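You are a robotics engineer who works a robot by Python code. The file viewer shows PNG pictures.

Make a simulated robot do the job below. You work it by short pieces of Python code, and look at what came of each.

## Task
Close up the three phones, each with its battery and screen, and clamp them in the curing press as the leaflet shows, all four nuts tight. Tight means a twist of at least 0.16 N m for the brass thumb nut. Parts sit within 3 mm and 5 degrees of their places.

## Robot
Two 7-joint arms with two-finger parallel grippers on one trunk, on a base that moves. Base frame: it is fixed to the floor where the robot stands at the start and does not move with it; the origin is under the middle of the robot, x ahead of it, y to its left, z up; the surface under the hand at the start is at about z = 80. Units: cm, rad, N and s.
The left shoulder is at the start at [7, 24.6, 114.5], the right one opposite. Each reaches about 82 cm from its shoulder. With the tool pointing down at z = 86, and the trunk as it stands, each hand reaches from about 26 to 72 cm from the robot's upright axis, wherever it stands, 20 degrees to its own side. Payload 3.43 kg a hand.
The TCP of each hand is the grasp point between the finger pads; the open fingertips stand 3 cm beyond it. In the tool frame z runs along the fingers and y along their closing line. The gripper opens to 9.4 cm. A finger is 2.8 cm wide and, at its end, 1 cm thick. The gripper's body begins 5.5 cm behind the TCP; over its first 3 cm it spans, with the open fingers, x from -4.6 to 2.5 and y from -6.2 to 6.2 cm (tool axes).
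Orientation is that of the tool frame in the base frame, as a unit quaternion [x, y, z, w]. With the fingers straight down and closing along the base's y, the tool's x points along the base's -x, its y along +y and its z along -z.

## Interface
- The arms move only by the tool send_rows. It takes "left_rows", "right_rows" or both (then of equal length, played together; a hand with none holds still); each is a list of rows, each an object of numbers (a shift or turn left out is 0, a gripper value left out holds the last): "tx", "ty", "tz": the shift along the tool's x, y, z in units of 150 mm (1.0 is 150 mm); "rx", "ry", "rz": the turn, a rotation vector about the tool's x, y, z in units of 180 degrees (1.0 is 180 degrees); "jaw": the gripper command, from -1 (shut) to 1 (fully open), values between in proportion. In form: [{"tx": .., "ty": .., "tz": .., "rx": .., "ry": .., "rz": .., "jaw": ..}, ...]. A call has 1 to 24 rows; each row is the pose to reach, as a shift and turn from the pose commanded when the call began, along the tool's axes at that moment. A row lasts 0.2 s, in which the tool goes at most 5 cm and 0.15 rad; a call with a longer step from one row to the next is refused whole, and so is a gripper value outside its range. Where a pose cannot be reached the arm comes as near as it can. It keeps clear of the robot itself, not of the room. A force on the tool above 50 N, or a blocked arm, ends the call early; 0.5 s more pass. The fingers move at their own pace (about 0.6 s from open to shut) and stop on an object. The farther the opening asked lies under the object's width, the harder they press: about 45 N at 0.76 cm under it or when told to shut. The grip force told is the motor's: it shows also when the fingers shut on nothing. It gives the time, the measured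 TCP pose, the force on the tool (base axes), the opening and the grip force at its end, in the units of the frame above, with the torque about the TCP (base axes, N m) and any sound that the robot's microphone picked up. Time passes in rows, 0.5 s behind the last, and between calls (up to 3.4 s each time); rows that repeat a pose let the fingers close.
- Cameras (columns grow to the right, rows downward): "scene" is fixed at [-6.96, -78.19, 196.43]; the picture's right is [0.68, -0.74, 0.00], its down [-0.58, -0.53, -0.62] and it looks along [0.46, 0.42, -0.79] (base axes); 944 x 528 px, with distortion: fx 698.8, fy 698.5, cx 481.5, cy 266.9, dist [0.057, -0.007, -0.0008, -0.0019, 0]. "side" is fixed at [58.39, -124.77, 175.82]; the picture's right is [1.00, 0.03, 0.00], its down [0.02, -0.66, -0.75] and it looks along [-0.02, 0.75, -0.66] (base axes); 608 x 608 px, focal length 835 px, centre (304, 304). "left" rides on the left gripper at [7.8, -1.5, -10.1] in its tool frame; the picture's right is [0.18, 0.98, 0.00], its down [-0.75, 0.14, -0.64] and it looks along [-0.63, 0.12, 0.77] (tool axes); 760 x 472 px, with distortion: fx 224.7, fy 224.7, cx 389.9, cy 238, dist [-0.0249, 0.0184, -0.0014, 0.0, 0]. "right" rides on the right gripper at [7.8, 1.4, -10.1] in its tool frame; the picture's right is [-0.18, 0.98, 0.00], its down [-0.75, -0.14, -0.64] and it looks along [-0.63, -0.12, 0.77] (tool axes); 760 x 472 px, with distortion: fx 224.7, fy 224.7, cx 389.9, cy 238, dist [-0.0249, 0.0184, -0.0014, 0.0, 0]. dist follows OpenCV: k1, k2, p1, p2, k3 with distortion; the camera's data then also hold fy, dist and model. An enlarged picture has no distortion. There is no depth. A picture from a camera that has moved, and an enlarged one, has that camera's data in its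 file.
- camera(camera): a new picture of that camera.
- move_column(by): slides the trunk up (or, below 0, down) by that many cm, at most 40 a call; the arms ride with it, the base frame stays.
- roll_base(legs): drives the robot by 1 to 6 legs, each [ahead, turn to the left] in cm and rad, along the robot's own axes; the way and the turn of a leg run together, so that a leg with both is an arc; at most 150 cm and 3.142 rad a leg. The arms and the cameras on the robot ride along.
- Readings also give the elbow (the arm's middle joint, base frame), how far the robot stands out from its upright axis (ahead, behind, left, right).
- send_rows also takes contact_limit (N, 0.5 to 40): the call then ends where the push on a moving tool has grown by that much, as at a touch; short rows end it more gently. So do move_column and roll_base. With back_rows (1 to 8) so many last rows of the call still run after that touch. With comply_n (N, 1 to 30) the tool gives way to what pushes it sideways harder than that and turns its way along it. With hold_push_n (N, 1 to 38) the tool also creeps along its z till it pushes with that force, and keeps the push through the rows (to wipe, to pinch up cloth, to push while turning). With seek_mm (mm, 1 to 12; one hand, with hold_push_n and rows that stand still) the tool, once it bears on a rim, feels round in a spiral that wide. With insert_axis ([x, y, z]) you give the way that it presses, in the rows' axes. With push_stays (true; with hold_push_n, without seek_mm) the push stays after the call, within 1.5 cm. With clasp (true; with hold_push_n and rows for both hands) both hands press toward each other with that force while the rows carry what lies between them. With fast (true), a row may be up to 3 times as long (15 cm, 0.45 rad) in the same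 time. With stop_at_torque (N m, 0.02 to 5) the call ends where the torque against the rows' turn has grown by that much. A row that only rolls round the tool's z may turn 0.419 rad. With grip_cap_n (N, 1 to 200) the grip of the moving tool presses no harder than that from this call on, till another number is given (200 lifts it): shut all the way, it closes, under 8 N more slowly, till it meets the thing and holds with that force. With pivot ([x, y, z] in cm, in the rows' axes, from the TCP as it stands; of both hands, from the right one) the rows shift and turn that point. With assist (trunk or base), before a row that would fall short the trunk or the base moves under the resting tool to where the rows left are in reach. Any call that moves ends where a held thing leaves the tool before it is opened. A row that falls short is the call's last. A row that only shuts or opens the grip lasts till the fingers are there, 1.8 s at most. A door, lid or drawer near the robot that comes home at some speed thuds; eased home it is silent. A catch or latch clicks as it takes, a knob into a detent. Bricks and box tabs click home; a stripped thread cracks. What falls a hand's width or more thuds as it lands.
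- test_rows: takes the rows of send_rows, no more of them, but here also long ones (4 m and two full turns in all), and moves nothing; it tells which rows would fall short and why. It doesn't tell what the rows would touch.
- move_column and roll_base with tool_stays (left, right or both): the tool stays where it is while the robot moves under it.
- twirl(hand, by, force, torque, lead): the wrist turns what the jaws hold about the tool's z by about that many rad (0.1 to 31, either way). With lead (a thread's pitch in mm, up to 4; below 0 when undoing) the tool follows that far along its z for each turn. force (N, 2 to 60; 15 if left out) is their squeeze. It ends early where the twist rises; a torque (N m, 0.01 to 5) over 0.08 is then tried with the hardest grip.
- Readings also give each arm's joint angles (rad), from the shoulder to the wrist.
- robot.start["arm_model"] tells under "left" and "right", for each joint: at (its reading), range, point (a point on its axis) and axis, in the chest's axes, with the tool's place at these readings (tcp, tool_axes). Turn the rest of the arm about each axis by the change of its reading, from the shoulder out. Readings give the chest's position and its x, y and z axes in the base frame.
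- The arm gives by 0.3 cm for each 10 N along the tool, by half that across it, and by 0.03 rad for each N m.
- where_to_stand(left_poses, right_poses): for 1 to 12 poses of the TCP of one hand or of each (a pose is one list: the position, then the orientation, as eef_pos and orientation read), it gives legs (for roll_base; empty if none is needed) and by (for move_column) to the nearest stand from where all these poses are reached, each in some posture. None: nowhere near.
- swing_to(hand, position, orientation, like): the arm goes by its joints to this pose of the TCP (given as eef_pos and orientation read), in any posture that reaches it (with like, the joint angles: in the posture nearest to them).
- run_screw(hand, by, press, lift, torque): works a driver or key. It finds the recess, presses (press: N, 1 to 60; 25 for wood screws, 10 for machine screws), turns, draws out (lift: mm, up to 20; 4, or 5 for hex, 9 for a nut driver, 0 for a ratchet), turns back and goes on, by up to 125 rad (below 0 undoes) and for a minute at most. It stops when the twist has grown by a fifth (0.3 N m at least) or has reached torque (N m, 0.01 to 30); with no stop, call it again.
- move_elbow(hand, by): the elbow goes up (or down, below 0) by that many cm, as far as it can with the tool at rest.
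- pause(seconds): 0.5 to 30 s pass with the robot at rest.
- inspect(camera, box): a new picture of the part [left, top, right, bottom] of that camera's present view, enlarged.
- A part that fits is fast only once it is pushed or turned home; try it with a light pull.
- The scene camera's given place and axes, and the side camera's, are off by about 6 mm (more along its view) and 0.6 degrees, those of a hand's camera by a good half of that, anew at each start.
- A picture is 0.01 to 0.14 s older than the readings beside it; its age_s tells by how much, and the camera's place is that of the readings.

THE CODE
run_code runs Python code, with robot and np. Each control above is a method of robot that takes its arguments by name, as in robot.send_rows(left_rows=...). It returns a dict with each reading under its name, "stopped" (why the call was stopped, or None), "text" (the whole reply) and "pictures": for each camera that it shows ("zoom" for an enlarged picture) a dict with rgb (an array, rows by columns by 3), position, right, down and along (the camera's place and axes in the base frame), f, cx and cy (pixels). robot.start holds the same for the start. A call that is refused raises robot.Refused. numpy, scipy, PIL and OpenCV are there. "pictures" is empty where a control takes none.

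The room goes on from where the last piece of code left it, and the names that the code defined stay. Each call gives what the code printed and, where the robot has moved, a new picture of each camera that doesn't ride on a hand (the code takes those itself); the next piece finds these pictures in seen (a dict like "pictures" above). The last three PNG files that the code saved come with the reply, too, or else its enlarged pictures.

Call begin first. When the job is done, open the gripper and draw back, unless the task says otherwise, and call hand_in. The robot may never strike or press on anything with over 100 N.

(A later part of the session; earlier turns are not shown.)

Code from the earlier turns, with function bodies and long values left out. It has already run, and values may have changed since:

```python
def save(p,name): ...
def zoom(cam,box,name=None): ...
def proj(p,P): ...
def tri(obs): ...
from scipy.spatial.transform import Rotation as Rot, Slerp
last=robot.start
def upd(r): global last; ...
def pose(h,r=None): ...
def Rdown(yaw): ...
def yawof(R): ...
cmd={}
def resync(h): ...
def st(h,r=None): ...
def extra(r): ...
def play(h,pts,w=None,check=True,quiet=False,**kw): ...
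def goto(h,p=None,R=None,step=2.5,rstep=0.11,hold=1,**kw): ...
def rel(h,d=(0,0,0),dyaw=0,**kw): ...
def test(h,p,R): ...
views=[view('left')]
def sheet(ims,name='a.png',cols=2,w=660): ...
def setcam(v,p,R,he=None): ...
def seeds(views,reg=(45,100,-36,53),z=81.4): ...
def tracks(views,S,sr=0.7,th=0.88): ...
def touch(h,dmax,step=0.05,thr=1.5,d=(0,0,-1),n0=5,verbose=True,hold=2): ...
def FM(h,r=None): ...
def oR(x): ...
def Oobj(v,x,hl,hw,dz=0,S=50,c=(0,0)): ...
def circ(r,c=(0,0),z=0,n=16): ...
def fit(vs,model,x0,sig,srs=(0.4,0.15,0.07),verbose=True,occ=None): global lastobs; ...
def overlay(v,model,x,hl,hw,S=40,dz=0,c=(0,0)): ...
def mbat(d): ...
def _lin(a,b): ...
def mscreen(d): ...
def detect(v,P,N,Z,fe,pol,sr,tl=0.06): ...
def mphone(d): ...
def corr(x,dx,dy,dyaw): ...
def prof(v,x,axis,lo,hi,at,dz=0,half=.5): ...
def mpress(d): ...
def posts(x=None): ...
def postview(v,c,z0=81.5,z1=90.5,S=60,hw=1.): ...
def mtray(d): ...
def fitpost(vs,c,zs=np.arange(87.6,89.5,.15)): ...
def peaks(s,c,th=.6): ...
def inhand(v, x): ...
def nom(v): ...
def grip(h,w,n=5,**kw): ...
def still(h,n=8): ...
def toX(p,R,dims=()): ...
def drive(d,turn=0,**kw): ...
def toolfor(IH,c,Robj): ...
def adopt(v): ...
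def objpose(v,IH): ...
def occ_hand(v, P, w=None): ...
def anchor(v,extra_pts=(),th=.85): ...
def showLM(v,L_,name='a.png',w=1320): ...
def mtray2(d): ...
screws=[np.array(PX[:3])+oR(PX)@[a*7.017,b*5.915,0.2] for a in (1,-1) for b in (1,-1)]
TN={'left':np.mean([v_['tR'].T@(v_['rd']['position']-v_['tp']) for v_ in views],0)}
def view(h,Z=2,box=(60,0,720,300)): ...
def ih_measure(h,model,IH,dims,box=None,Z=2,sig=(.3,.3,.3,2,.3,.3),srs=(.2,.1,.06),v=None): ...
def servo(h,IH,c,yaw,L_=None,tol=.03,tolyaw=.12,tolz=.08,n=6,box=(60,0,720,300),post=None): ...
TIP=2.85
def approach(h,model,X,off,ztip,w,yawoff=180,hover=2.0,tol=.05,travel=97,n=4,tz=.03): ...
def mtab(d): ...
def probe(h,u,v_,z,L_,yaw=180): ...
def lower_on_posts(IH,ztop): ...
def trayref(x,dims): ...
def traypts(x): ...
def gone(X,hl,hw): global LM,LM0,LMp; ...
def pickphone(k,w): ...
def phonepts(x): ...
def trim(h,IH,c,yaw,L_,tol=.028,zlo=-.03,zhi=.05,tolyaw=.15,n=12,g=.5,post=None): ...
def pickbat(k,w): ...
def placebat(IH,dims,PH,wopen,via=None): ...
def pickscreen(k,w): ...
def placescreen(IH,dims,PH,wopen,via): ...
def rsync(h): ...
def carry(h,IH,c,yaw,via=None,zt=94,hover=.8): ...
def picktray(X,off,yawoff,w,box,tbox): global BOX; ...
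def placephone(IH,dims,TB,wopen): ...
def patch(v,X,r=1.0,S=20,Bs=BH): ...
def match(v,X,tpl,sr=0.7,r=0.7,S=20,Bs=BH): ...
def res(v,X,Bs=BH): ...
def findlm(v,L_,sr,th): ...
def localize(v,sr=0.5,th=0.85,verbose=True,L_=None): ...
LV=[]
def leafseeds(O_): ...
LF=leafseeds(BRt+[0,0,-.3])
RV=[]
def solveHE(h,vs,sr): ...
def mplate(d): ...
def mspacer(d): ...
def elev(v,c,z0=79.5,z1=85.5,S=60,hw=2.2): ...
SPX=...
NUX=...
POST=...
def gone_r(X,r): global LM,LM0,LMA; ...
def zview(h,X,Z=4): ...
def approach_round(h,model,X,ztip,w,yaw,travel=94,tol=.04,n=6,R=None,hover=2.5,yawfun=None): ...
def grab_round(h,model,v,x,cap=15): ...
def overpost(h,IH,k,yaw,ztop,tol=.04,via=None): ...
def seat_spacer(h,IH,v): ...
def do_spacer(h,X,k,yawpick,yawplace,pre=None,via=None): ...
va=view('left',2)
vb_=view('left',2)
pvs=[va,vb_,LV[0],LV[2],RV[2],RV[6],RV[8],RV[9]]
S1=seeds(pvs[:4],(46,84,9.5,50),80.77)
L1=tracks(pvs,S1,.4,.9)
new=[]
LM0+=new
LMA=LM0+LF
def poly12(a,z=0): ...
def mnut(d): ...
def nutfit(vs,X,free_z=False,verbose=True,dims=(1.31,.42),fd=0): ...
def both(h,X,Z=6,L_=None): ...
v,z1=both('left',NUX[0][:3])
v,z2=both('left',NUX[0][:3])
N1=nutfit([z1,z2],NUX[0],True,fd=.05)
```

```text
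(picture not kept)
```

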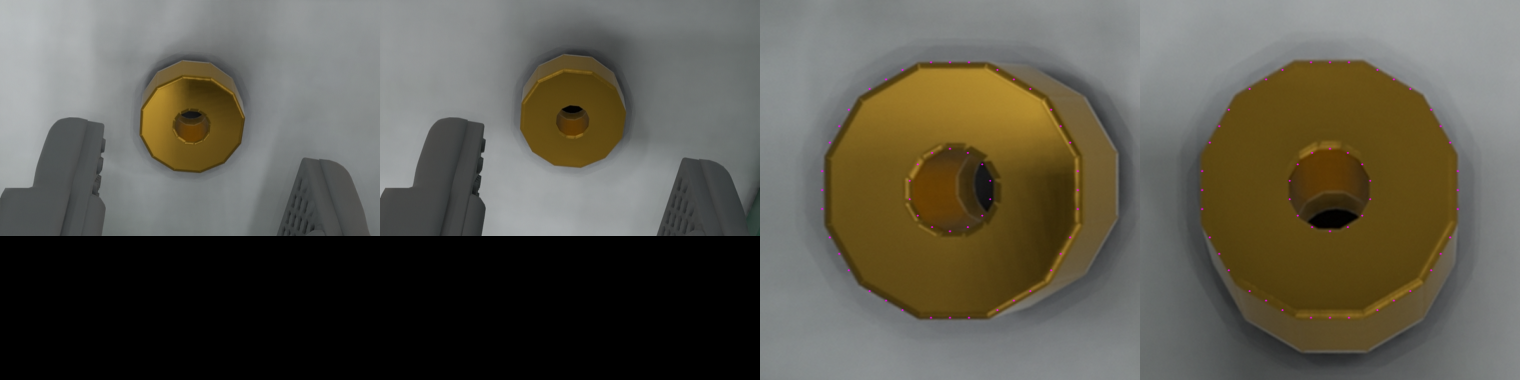

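```python
ND=(1.345,.434)
def picknut(h,X,yaw0,cap=20,L_=None,ztip=-.85,tol=.03,n=8):
    X=np.array(X,float); yaw=X[3]+30*round((yaw0-X[3])/30); R=Rdown(yaw); print('yaw',round(yaw,1))
    p=cmd[h][0]; goto(h,[p[0],p[1],max(p[2],95)],quiet=True); goto(h,[X[0],X[1],95],R,w=3.9,quiet=True,rstep=.13); rsync(h)
    goto(h,[X[0],X[1],X[2]+TIP+.5],R,step=1.6,hold=3,quiet=True)
    for k in range(n+1):
        v=view(h,2); r=localize(v,L_=L_,verbose=False); z=zview(h,X[:3],6)
        if r is not None: setcam(z,v['tp'],v['tR'])
        else:
            c=v['rd']['position']-v['tR']@TN[h]; setcam(z,np.r_[v['tp'][:2],(c[2]+v['tool_p'][2])/2],v['tR'])
        x=fit([z],mnut,X,[1,1,0,5,0,0,0,0],srs=(.25,.1,.05),occ=occ_hand,verbose=False)
        I=inhand(z,x); e=x[:3]+[0,0,ztip+TIP]-z['tp']-z['tR']@[0,YC[h],0]; ey=(x[3]-yawof(z['tR'])+15)%30-15
        print('  off',e.round(3),'yaw %.1f'%ey,'lm',v.get('nlm'),'n',sum(o[2].sum() for o in lastobs))
        if (k>0 and abs(I[0][0])<tol and abs(I[0][1]-YC[h])<.08 and abs(e[2])<.1) or k==n: break
        X=x; rel(h,e*np.where(abs(e)>.12,1,.6),dyaw=ey if abs(ey)>1 else 0,step=.5,hold=3,quiet=True)
    grip(h,0,n=8,grip_cap_n=cap,quiet=True); rel(h,(0,0,2),step=.6,quiet=True,hold=2)
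    z=zview(h,cmd[h][0]+cmd[h][1]@I[0],6); x=fit([z],mnut,toX(z['tp']+z['tR']@I[0],z['tR']@I[1],ND),[1,1,0,5,0,0,0,0],srs=(.15,.08,.05),verbose=False)
    I2=inhand(z,x); print('  inhand',I2[0].round(3),'n',sum(o[2].sum() for o in lastobs)); st(h)
    sheet([z['rgb'],overlay(z,mnut,x,2,2,100)],w=450); return (I2[0],np.diag([1,-1,-1.]))
YC={'left':.005,'right':.04}
gone_r(NUX[0],2)
IH=picknut('left',N1,90)
```

```text
yaw 95.2
  off [ 0.086  0.163 -1.37 ] yaw 0.2 lm 6 n 28
  off [ 0.028 -0.047  0.077] yaw 0.2 lm 4 n 28
  off [ 0.018 -0.031 -0.021] yaw 0.3 lm 4 n 28
  off [ 0.017 -0.033 -0.017] yaw 0.2 lm 4 n 28
  off [ 0.037  0.053 -0.007] yaw 0.2 lm 4 n 28
  off [-0.031 -0.027  0.028] yaw 0.2 lm 4 n 28
  inhand [-0.008  0.004  1.972] n 23
l t1168 cmd [ 62.57 -10.7   85.51] err [-0.07  0.01  0.01] yaw 94.99 tilt [ 0.09 -0.07] F [-0.7 -0.4 -1.3] M [ 0.01  0.03 -0.01] w 2.62 g 16.7 elb [ 52.  18. 119.] q [ 1.8   0.21  1.06  1.62  1.43  1.3  -0.54]
at 1168 s; pictures: scene, side, z.png, a.png
```

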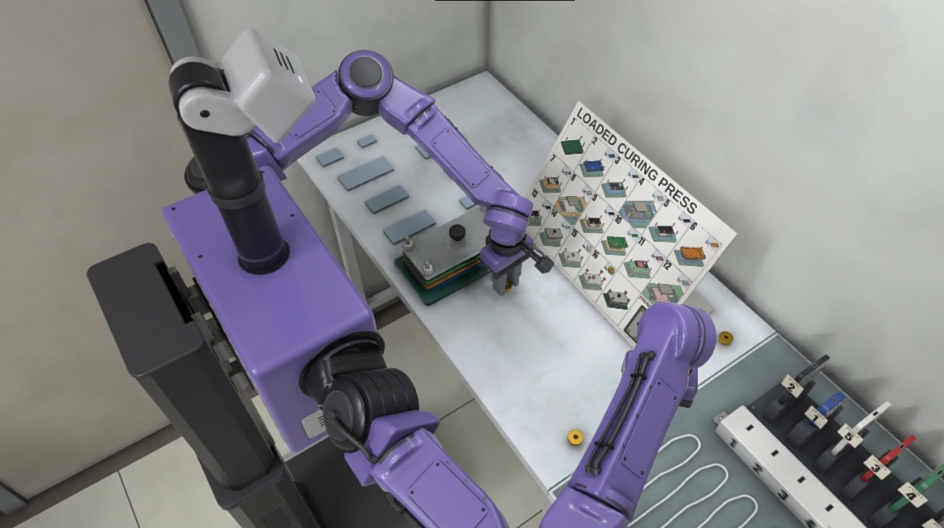

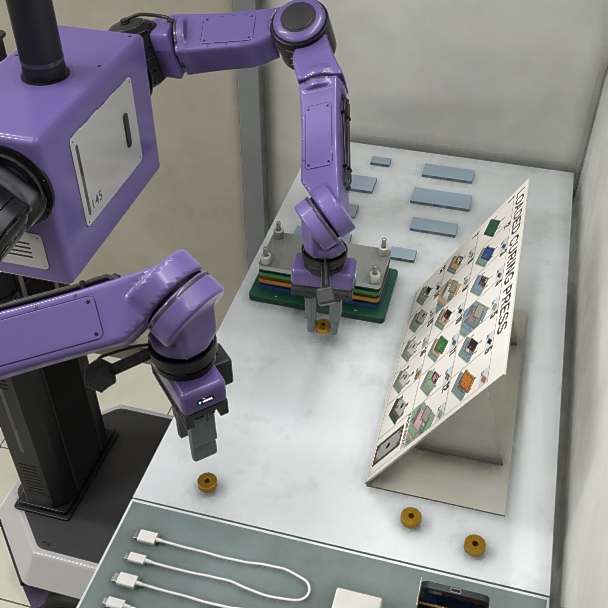

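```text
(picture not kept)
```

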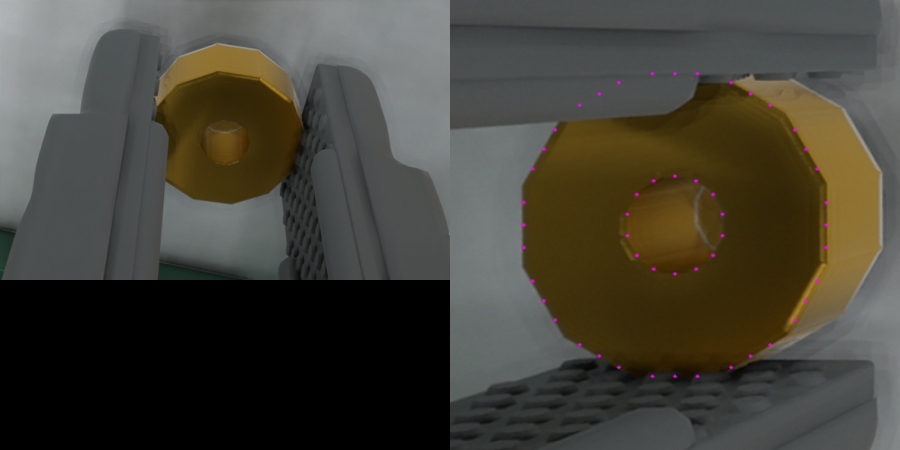

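```python
rel('left',(0,0,11),step=2,quiet=True); goto('left',[64,0,97],180,rstep=.13,quiet=True)
ok,v=overpost('left',IH,'FL',300,91.3,tol=.03); st('left')
z0=objpose(v,IH)[2]; c0=cmd['left'][0][2]
hit,lg=touch('left',1.2,0.06,2.5); print(hit,'nut top',z0+cmd['left'][0][2]-c0)
v=view('left',2); localize(v); print(objpose(v,IH).round(3)-np.r_[POST['FL'],0,0,0,0])
z=zview('left',np.r_[POST['FL'],90],6); sheet([v['rgb'],z['rgb']],w=700)
```

```text
loc n 6 med px 0.05 dp [-0.028  0.079  0.094] drot [ 0.01 -0.   -0.06]
  err [-0.011  0.045  0.023] yaw -0.22 tilt [-0.02  0.21] lm 6 Fz -0.2
  err [-0.015  0.023  0.001] yaw -0.15 tilt [-0.17  0.1 ] lm 6 Fz 0.3
l t1182 cmd [68.88  5.81 93.17] err [0.02 0.07 0.15] yaw -60.08 tilt [0.26 0.01] F [0.1 1.6 1.4] M [ 0.06 -0.03 -0.01] w 2.62 g 16.7 elb [ 47.  29. 122.] q [1.97 0.63 1.02 1.67 1.44 1.48 2.57] 
F0 [0.9  2.23 0.12] [ 0.056 -0.017 -0.02 ]
[[92.45  0.34  0.41  0.67  0.05 -0.01  0.02]
 [92.39  0.83  0.26 -0.2  -0.01 -0.    0.02]
 [92.33  0.38  1.11 -0.08  0.08 -0.07 -0.05]
 [92.27  0.14  0.61  0.17  0.12 -0.1  -0.08]
 [92.21  0.67  0.99  2.06  0.13 -0.1  -0.1 ]
 [92.15  0.79  0.97  3.39  0.08 -0.06 -0.1 ]]
True nut top 90.28097015167147
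loc n 3 med px 0.17 dp [0.013 0.145 0.255] drot [ 0.01 -0.   -0.08]
[  0.036   0.043  90.435 119.59    0.074   0.19 ]
at 1196 s; pictures: scene, side, z.png, a.png
```

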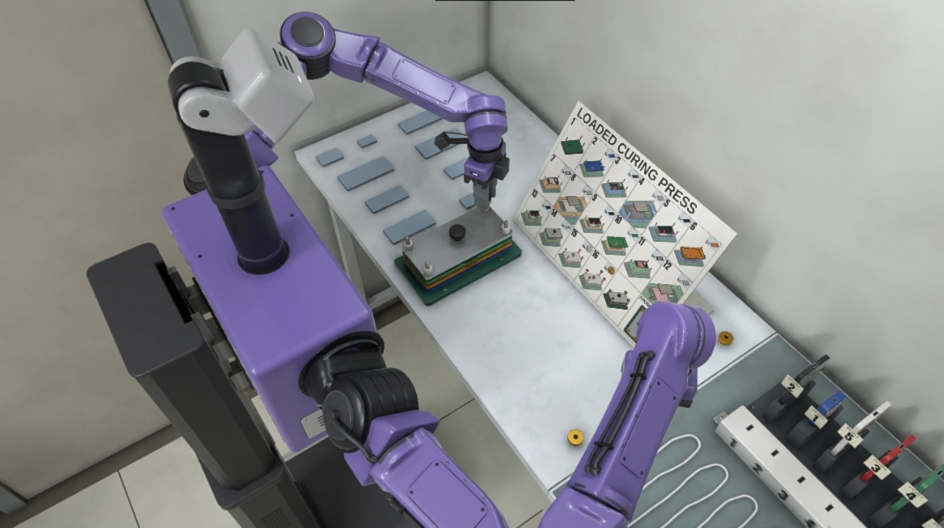

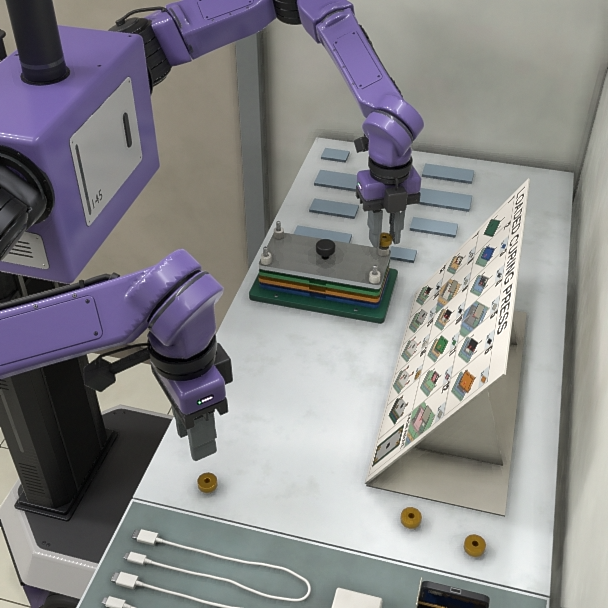

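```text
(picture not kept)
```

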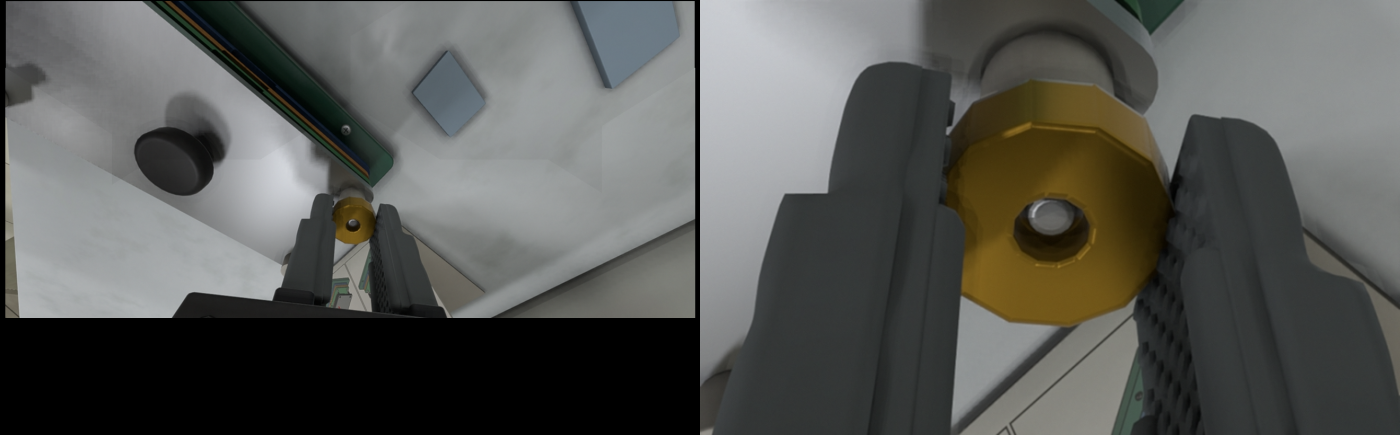

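```python
def relieve(h,fz=None,n=4,tol=.8):
    for i in range(n):
        F,M=still(h,5)
        d=np.r_[F[:2]/66.*.9,0 if fz is None else (F[2]-fz)/33.*.9]
        if abs(F[:2]).max()<tol and (fz is None or abs(F[2]-fz)<1): break
        rel(h,np.clip(d,-.12,.12),quiet=True,hold=1,check=False)
    print('  F',F.round(1),'M',M.round(2)); return F
def spin(h,ang,lead=.125,step=.2,chunk=6,tmax=.1,verbose=True):
    # clockwise from above by ang rad
    done=0
    while done<ang-1e-6:
        p0,R0=cmd[h]; a=min(ang-done,step*chunk); k=int(np.ceil(a/step-1e-9))
        pts=[(p0+[0,0,-lead*a*i/k/(2*np.pi)],Rot.from_euler('z',-a*i/k).as_matrix()@R0) for i in range(1,k+1)]
        r=play(h,pts+[pts[-1]]*2,quiet=True,stop_at_torque=tmax); done+=a; F,M=FM(h)
        if verbose: print('  %.1f'%done,'z %.2f'%pose(h)[0][2],'F',F.round(1),'M',M.round(2),'q7',last[h+'_joint angles'][6],r['stopped'])
        if r['stopped']: return r
    return r
relieve('left',3)
r=spin('left',5.0)
```

```text
F [0.4 1.1 2.4] M [ 0.03 -0.02 -0.24]
  1.2 z 92.46 F [-1.   0.   2.7] M [-0.02 -0.03  0.05] q7 1.37 None
  2.4 z 92.37 F [-0.7 -0.1  2.2] M [ 0.05 -0.03  0.04] q7 0.175 None
  3.6 z 92.35 F [0.2 0.2 3.2] M [-0.05  0.03  0.03] q7 -1.023 None
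  4.8 z 92.32 F [0.7 0.7 3.1] M [0.03 0.02 0.05] q7 -2.225 None
  5.0 z 92.32 F [0.5 1.2 3.3] M [0.01 0.04 0.04] q7 -2.423 None
at 1210 s; pictures: scene, side
```

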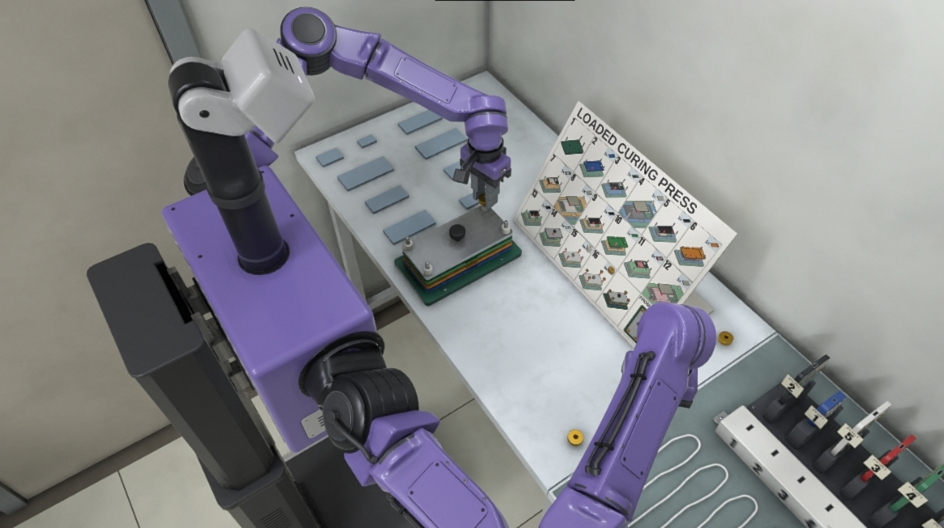

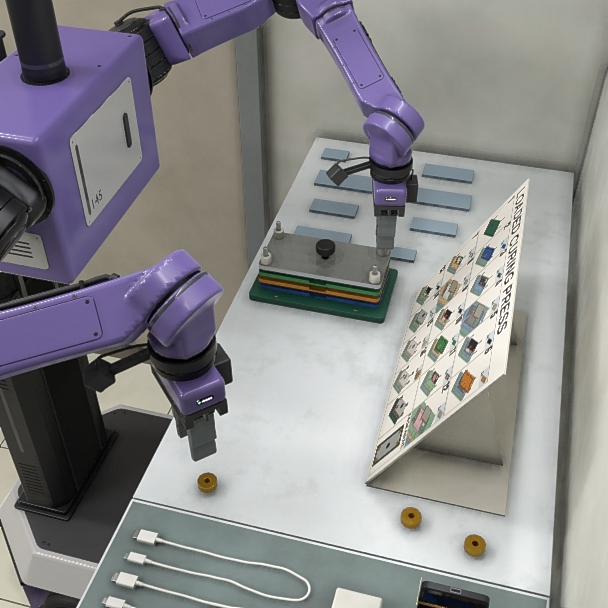

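```python
rel('left',(0,0,.3),step=.1,quiet=True); print(still('left'))
assert FM('left')[0][2]<-1.5
relieve('left',0)
def twirl(h,by,**kw):
    r=upd(robot.twirl(hand=h,by=by,**kw)); extra(r); resync(h); st(h); return r
r=twirl('left',25,force=15,torque=.08,lead=1.25); print(r['text'][:600])
```

```text
(array([-1.65499658, -0.08880497, -5.68      ]), array([-0.04122925,  0.00038588,  0.        ]))
  F [-0.3  0.7  0.5] M [-0.05 -0.01 -0.02]
  + {'fingers rolled': 19.024, 'strokes': 7}
l t1286 cmd [68.86  5.89 91.77] err [0. 0. 0.] yaw 3.75 tilt [-0.83  0.11] F [ 0.3 -1.2 -0.1] M [-0.02  0.03 -0.04] w 3.95 g 0.1 elb [ 47.  29. 123.] q [ 1.99  0.6   0.95  1.65  1.51  1.42 -2.6 ] 
time_s: 1285.7
left_eef_pos: [68.33, -10.35, 91.77]
left_orientation: [0.085, 0.996, 0.002, -0.007]
left_wrist_force: [0.0, -1.2, -0.1]
left_mean force: [0.13, 0.08, -0.06]
left_moment: [-0.01, 0.03, -0.04]
left_gripper_width: 3.95
left_gripper_force: 0.1
left_joint angles: [1.988, 0.597, 0.951, 1.653, 1.511, 1.417, -2.597]
left_elbow: [52.28, 16.86, 122.66]
right_eef_pos: [44.05, -63.97, 103.72]
right_orientation: [-0.271, 0.963, 0.0, 0.005]
right_wrist_force: [-0.3, 0.0, 0.7]
right_mean force: [0.02, 0.21, -0.1]
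right_moment: [0.0, 0.01, 0.01]
right_gripper_width: 2.81
right_gripper_force: 0
at 1286 s; pictures: scene, side
```

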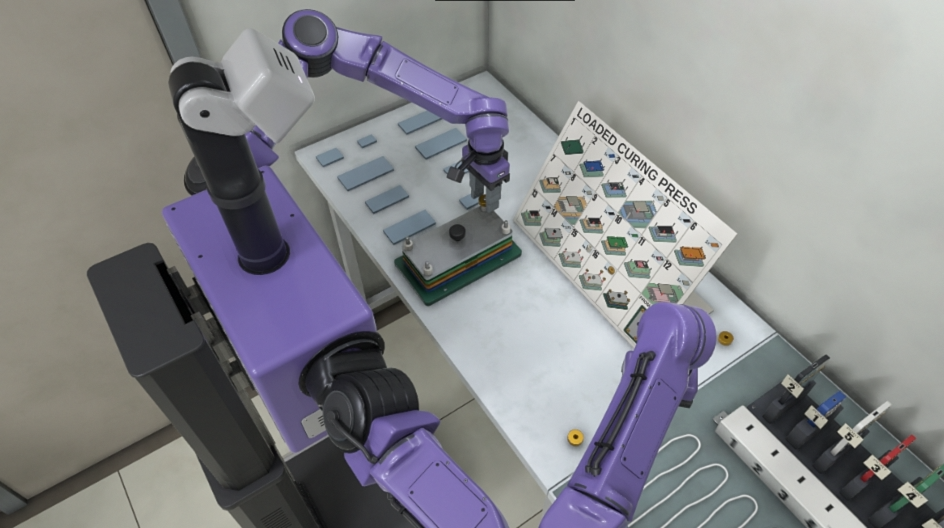

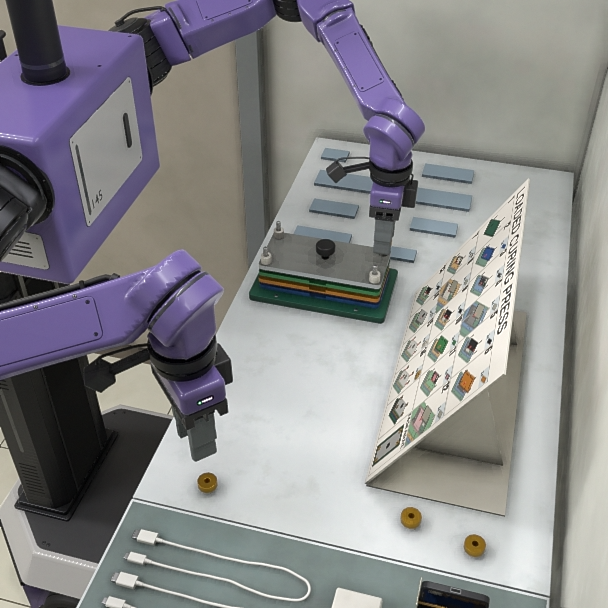

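```python
print(r['stopped'],r['text'][-500:])
v=view('left',2); localize(v); z=zview('left',np.r_[POST['FL'],89.7],6); setcam(z,v['tp'],v['tR'])
x=nutfit([z],np.r_[POST['FL'],89.8],True,dims=ND)
s=zoom('side',[335,200,436,301]); sheet([z['rgb'],s['rgb'][150:527]],w=700)
```

```text
None  [0.02, 0.21, -0.1]
right_moment: [0.0, 0.01, 0.01]
right_gripper_width: 2.81
right_gripper_force: 0.1
right_joint angles: [2.508, 1.504, 0.866, 1.969, -0.663, -2.183, 0.436]
right_elbow: [11.32, -68.14, 115.95]
trunk travel left (down, up): [-71.7, 12.3]
robot x, y, heading: [12.9, -14.02, -0.241]
stands out: [58.5, 27.2, 46.8, 59.9]
chest position: [13.25, -13.77, 113.7]
chest axes: [[0.9715, -0.2372, -0.0002], [0.2372, 0.9715, 0.0001], [0.0001, -0.0002, 1.0]]
fingers rolled: 19.024
strokes: 7
loc n 28 med px 0.22 dp [-0.109 -0.008 -0.078] drot [-0.03 -0.66 -0.09]
nut [68.818  5.924 89.777 11.465  0.     0.     1.345  0.35 ] 0.001
at 1286 s; pictures: z.png, a.png
```

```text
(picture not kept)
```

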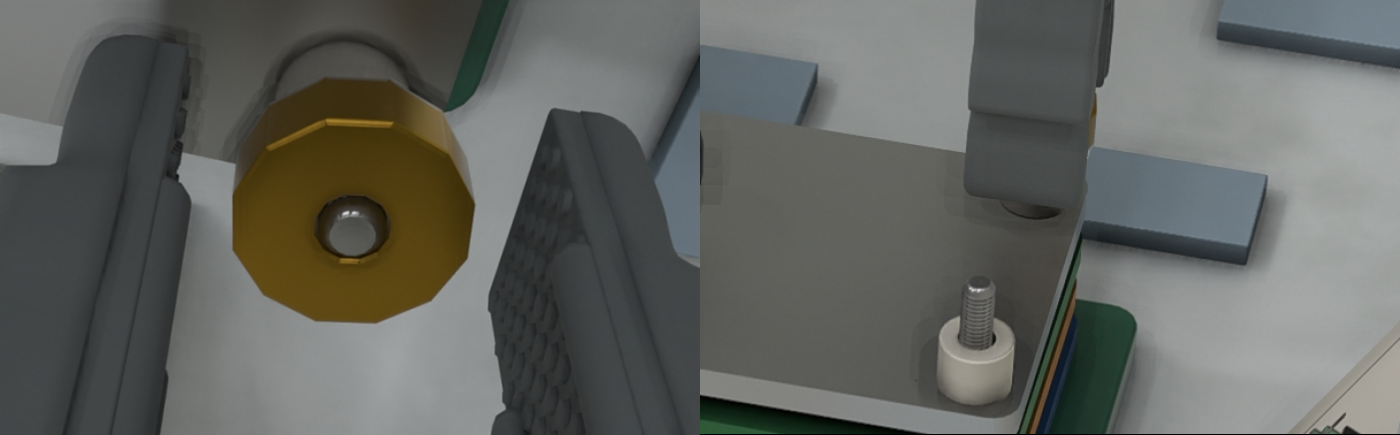

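```python
adopt(v)
goto('left',[*POST['FL'],89.78+1.97],Rdown(yawof(cmd['left'][1])),hold=3)
r=twirl('left',12,force=15,torque=.08,lead=1.25); print(r['stopped'])
upd(robot.pause(seconds=.5))
v=view('left',2); localize(v); z=zview('left',np.r_[POST['FL'],89.7],6); setcam(z,v['tp'],v['tR'])
x=nutfit([z],np.r_[POST['FL'],89.7],True,dims=ND)
rel('left',(0,0,6),step=1.5,quiet=True)
s=zoom('side',[335,200,436,301]); sheet([z['rgb'],s['rgb'][150:527]],w=700)
```

```text
l t1287 cmd [68.86  5.9  91.75] err [ 0.05 -0.01  0.18] yaw 3.86 tilt [-0.71  0.12] F [-0.1 -0.2 -0.2] M [-0.01  0.01  0.01] w 3.95 g 0.0 elb [ 47.  29. 123.] q [ 1.99  0.6   0.95  1.65  1.51  1.42 -2.6 ] 
  + {'fingers rolled': 0.89, 'strokes': 2}
l t1308 cmd [68.86  5.84 91.84] err [0. 0. 0.] yaw 179.61 tilt [-0.6   0.16] F [ 0.1 -0.1  0.4] M [0.01 0.01 0.02] w 3.95 g 0.1 elb [ 47.  29. 121.] q [1.94 0.62 1.01 1.65 1.45 1.46 0.47] STOP:the twist at the wrist rose to the torque asked for
the twist at the wrist rose to the torque asked for
loc n 15 med px 0.18 dp [ 0.086  0.088 -0.001] drot [ 0.03  0.05 -0.02]
nut [68.523  5.848 89.366 21.255  0.     0.     1.345  0.495] 0.003
at 1310 s; pictures: scene, side, z.png, a.png
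```

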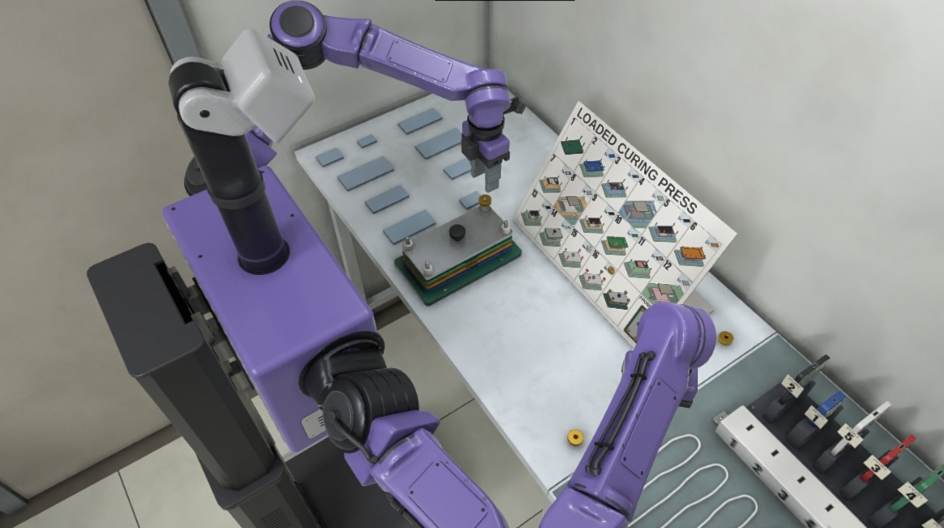

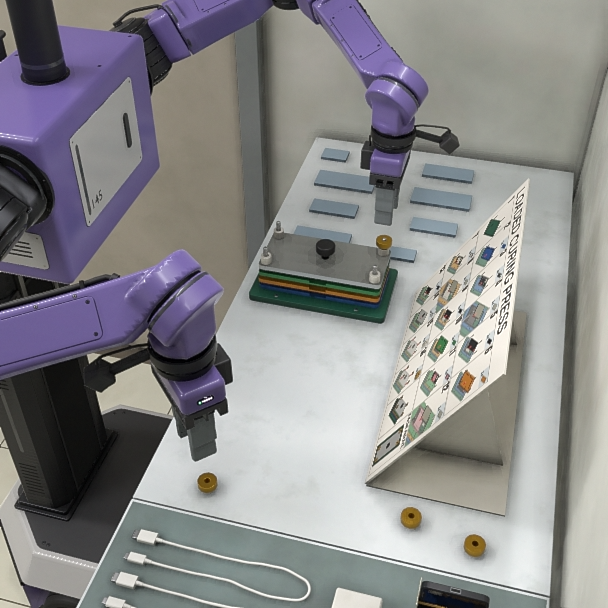

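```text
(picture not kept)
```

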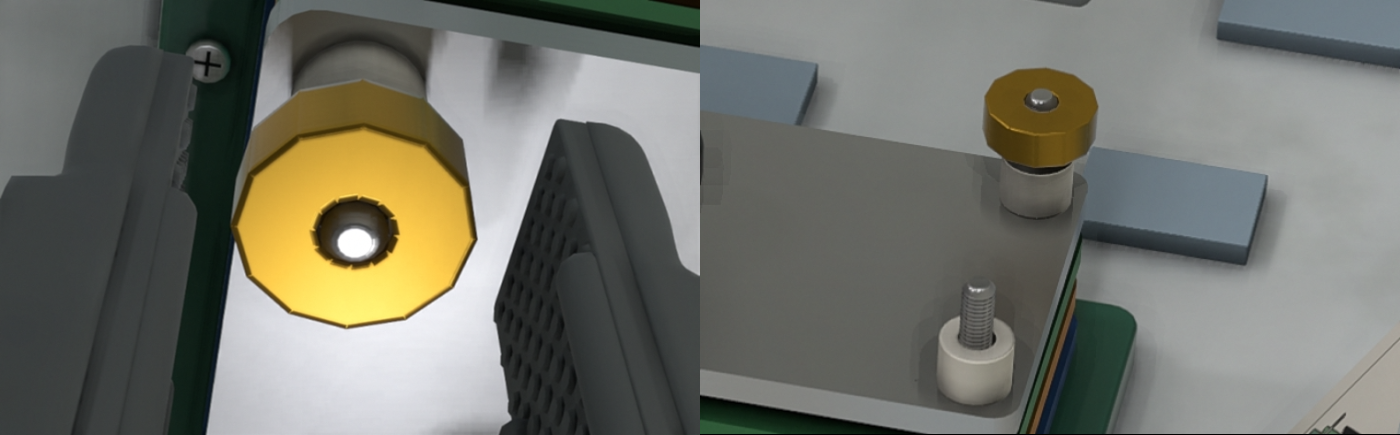

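```python
r=robot.camera(camera='scene'); from PIL import Image
Image.fromarray(r['pictures']['scene']['rgb']).save('scene.png')
r=robot.camera(camera='side')
Image.fromarray(r['pictures']['side']['rgb']).save('side.png')
```

```text
at 1310 s; pictures: scene.png, side.png
```

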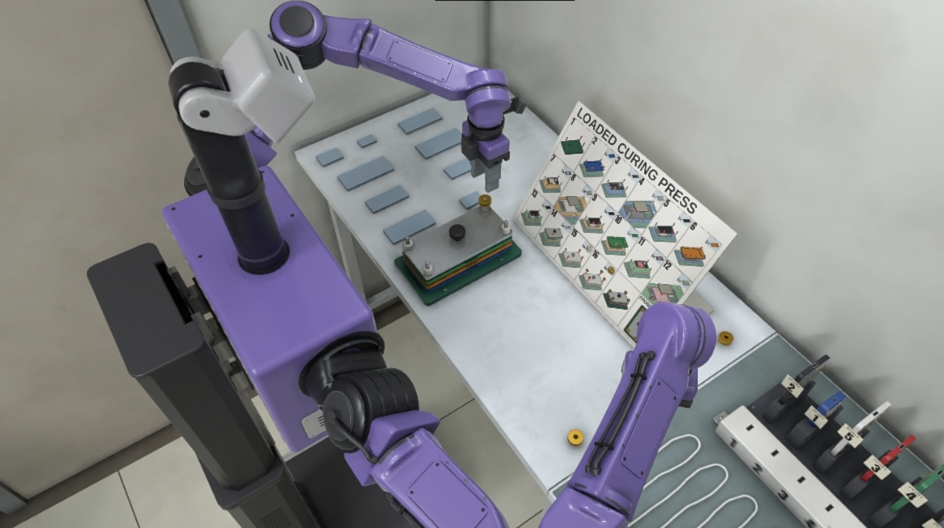

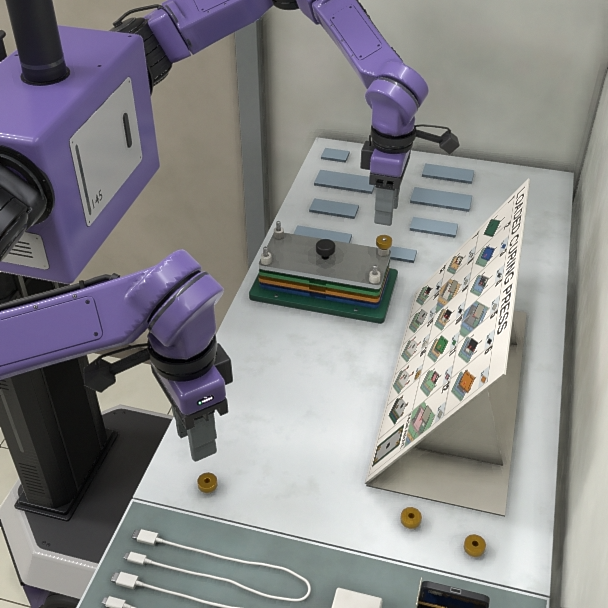

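```python
goto('left',[68.9,5.9,104],quiet=True)
goto('left',[52,24,106],90,rstep=.13)
h='right'
goto(h,[54.3,-43.5,96],45,w=3.9); rsync(h)
goto(h,[54.3,-43.5,88],45,hold=3,step=1.8); rsync(h)
v=view(h,2); r=localize(v)
z=zview(h,NUX[1][:3],6)
if r is not None: setcam(z,v['tp'],v['tR'])
X2=nutfit([z],np.r_[NUX[1][:2],81.47],dims=ND)
sheet([z['rgb'],overlay(z,mnut,X2,2,2,100)],w=450)
```

```text
l t1315 cmd [ 52.  24. 106.] err [ 0.04  0.05 -0.19] yaw 89.94 tilt [-0.23 -0.11] F [ 1.1 -0.4  0.2] M [ 0.01  0.02 -0.03] w 3.95 g 0.0 elb [ 26.  43. 115.] q [ 2.79  1.55  0.72  2.25  0.96  2.34 -1.71] 
r t1317 cmd [ 54.3 -43.5  96. ] err [-0.16  0.15 -0.24] yaw 44.93 tilt [0.4  0.22] F [ 0.6 -0.2 -0.1] M [-0.01 -0.   -0.02] w 3.93 g 0.0 elb [ 27. -64. 115.] q [ 2.4   1.5   0.77  2.26 -0.92 -1.87  0.55] 
r t1319 cmd [ 54.3 -43.5  88. ] err [ 0.05 -0.03  0.01] yaw 44.82 tilt [0.3  0.17] F [-0.5  0.2 -0.5] M [ 0.01  0.02 -0.02] w 3.93 g 0.0 elb [ 28. -64. 115.] q [ 2.25  1.45  0.66  2.23 -1.19 -1.58  0.44] 
few landmarks 0
nut [ 54.299 -43.537  81.47   25.506   0.      0.      1.345   0.44 ] 0.001
at 1319 s; pictures: scene, side, z.png, a.png
```

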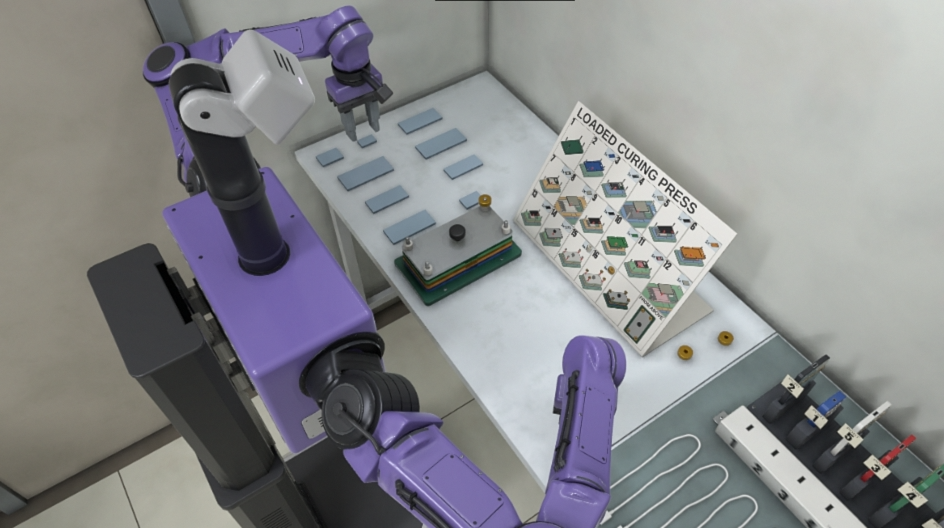

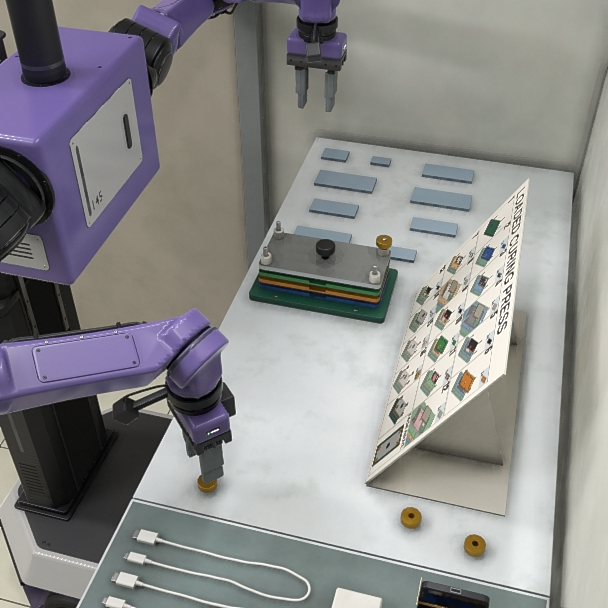

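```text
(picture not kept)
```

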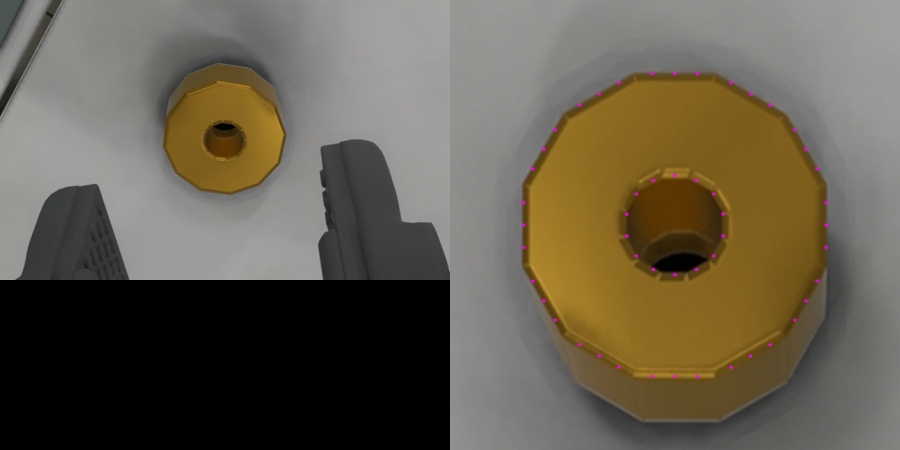

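```python
gone_r(X2,2)
IH2=picknut('right',X2,55)
```

```text
yaw 55.5
few landmarks 0
  off [ 0.023  0.049 -1.328] yaw -0.1 lm None n 29
few landmarks 0
  off [-0.042 -0.014  0.014] yaw -0.0 lm None n 29
few landmarks 0
  off [ 0.049  0.105 -0.052] yaw -0.0 lm None n 28
few landmarks 0
  off [ 0.074 -0.04  -0.038] yaw -0.0 lm None n 26
few landmarks 0
  off [-0.013  0.03  -0.05 ] yaw 0.0 lm None n 29
  inhand [-0.033  0.024  2.05 ] n 23
r t1333 cmd [ 54.36 -43.48  85.45] err [0.1  0.1  0.17] yaw 55.44 tilt [0.25 0.45] F [ 0.6  0.1 -0.5] M [-0.02 -0.07 -0.01] w 2.61 g 17.7 elb [ 30. -63. 115.] q [ 2.22  1.41  0.6   2.21 -1.26 -1.47  0.22]
at 1333 s; pictures: scene, side, z.png, a.png
```

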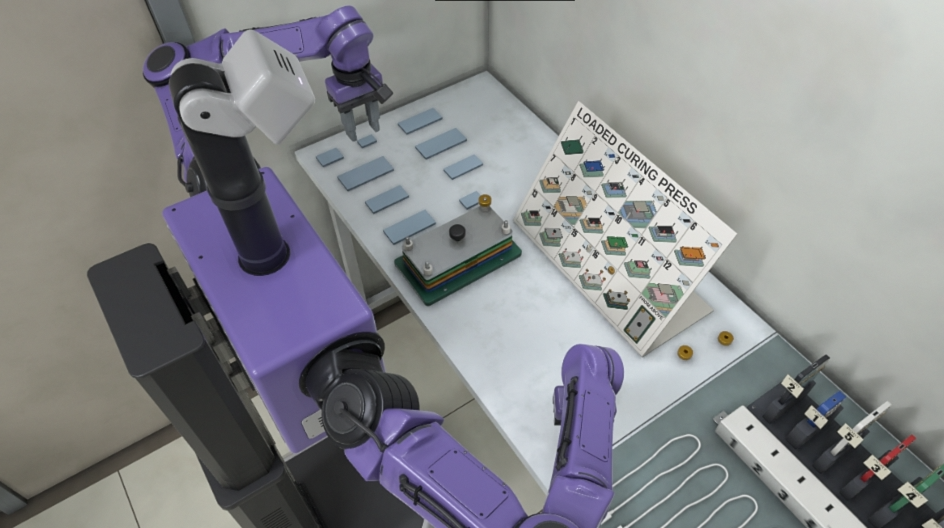

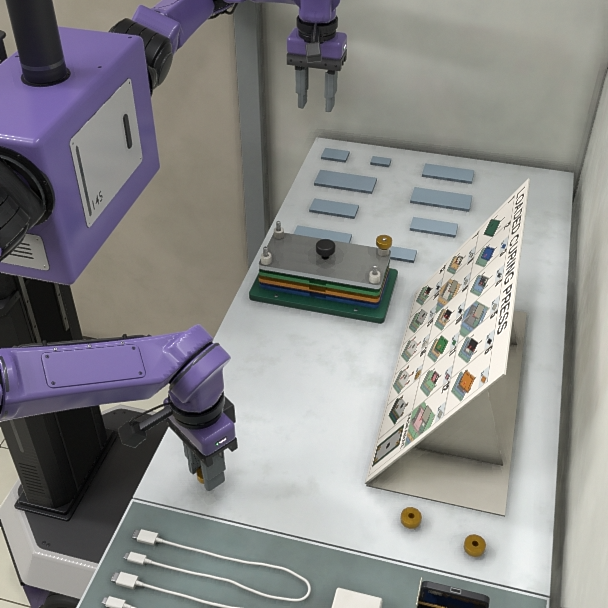

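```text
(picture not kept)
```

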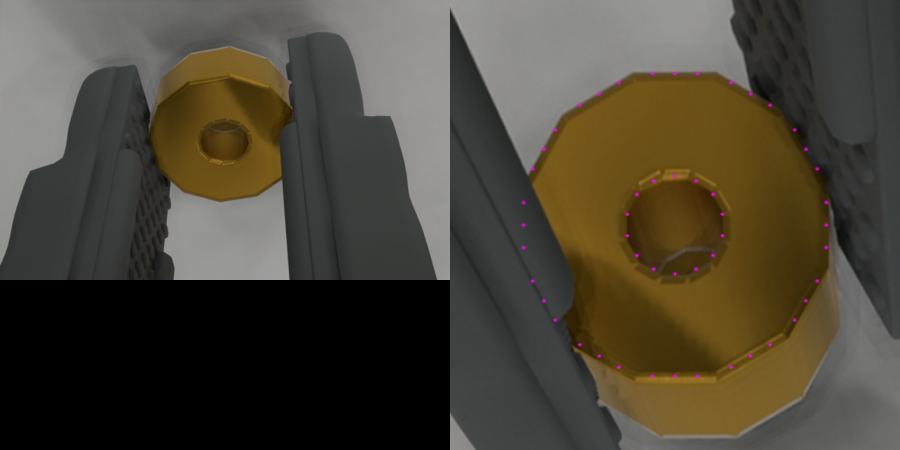

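```python
h='right'
goto(h,[54.3,-43.5,97],step=2,quiet=True)
goto(h,[62,-20,97],130,quiet=True,rstep=.13)
print(test(h,[68.85,-1.7,93.5],235))
ok,v=overpost(h,IH2,'FR',230,91.6,tol=.03)
print(ok); st(h); save(v,'a.png')
```

```text
every row is in reach
loc n 35 med px 0.22 dp [0.076 0.007 0.022] drot [-0.02 -0.02 -0.03]
  err [-0.034  0.041  0.032] yaw -0.40 tilt [ 0.01 -0.3 ] lm 35 Fz -0.7
  err [-0.012  0.055 -0.02 ] yaw -0.43 tilt [-0.   -0.27] lm 36 Fz -0.7
  err [-0.017  0.063 -0.006] yaw -0.42 tilt [-0.  -0.3] lm 35 Fz -0.4
  err [-0.016  0.06  -0.008] yaw -0.43 tilt [ 0.   -0.31] lm 36 Fz -0.5
  err [ 0.02  -0.05  -0.052] yaw -0.43 tilt [-0.03 -0.31] lm 35 Fz -0.5
  err [-0.037  0.013  0.011] yaw -0.45 tilt [-0.02 -0.28] lm 37 Fz 0.1
  err [-0.04   0.018  0.016] yaw -0.44 tilt [-0.02 -0.3 ] lm 35 Fz -0.6
  err [-0.038  0.017  0.017] yaw -0.44 tilt [-0.02 -0.29] lm 35 Fz -0.8
  err [ 0.063 -0.02  -0.019] yaw -0.45 tilt [-0.02 -0.29] lm 34 Fz -0.6
False
r t1352 cmd [68.83 -1.77 93.64] err [ 0.11  0.12 -0.06] yaw -130.39 tilt [0.14 0.22] F [-0.4  0.3 -0.8] M [ 0.02 -0.03  0.01] w 2.61 g 17.1 elb [ 52. -31. 114.] q [ 1.58 -0.05  1.51  1.08 -0.96 -1.84 -2.3 ]
at 1352 s; pictures: scene, side, z.png, a.png
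```

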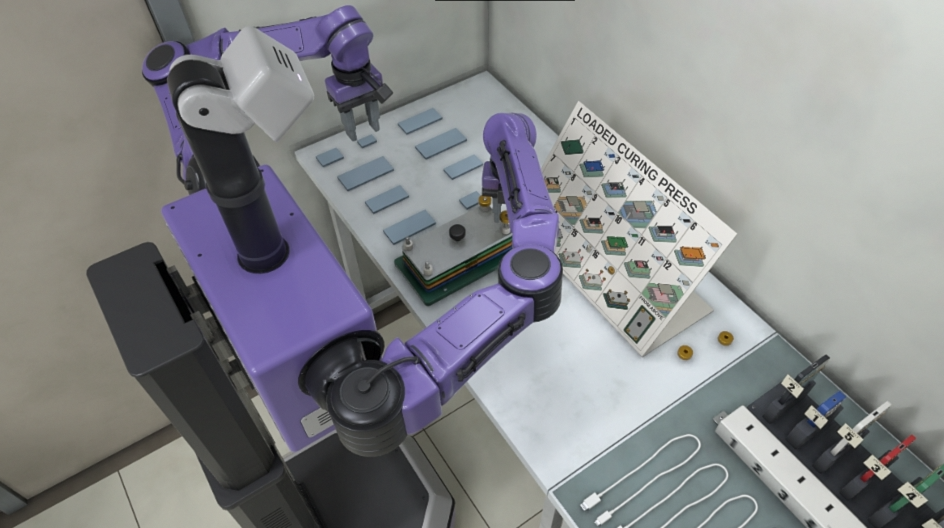

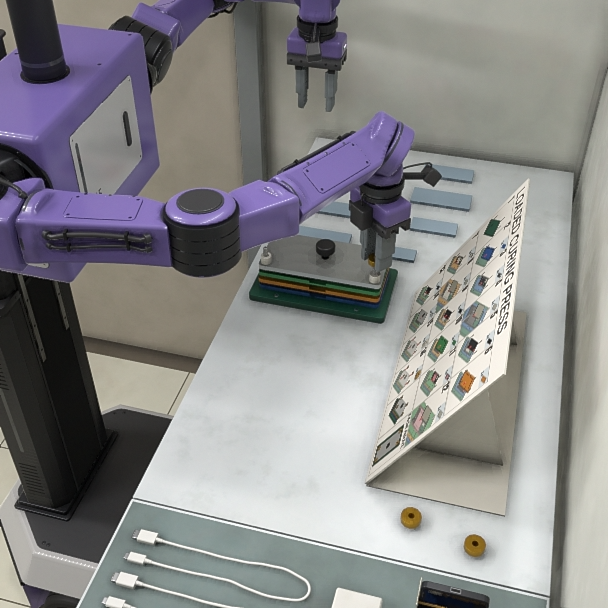

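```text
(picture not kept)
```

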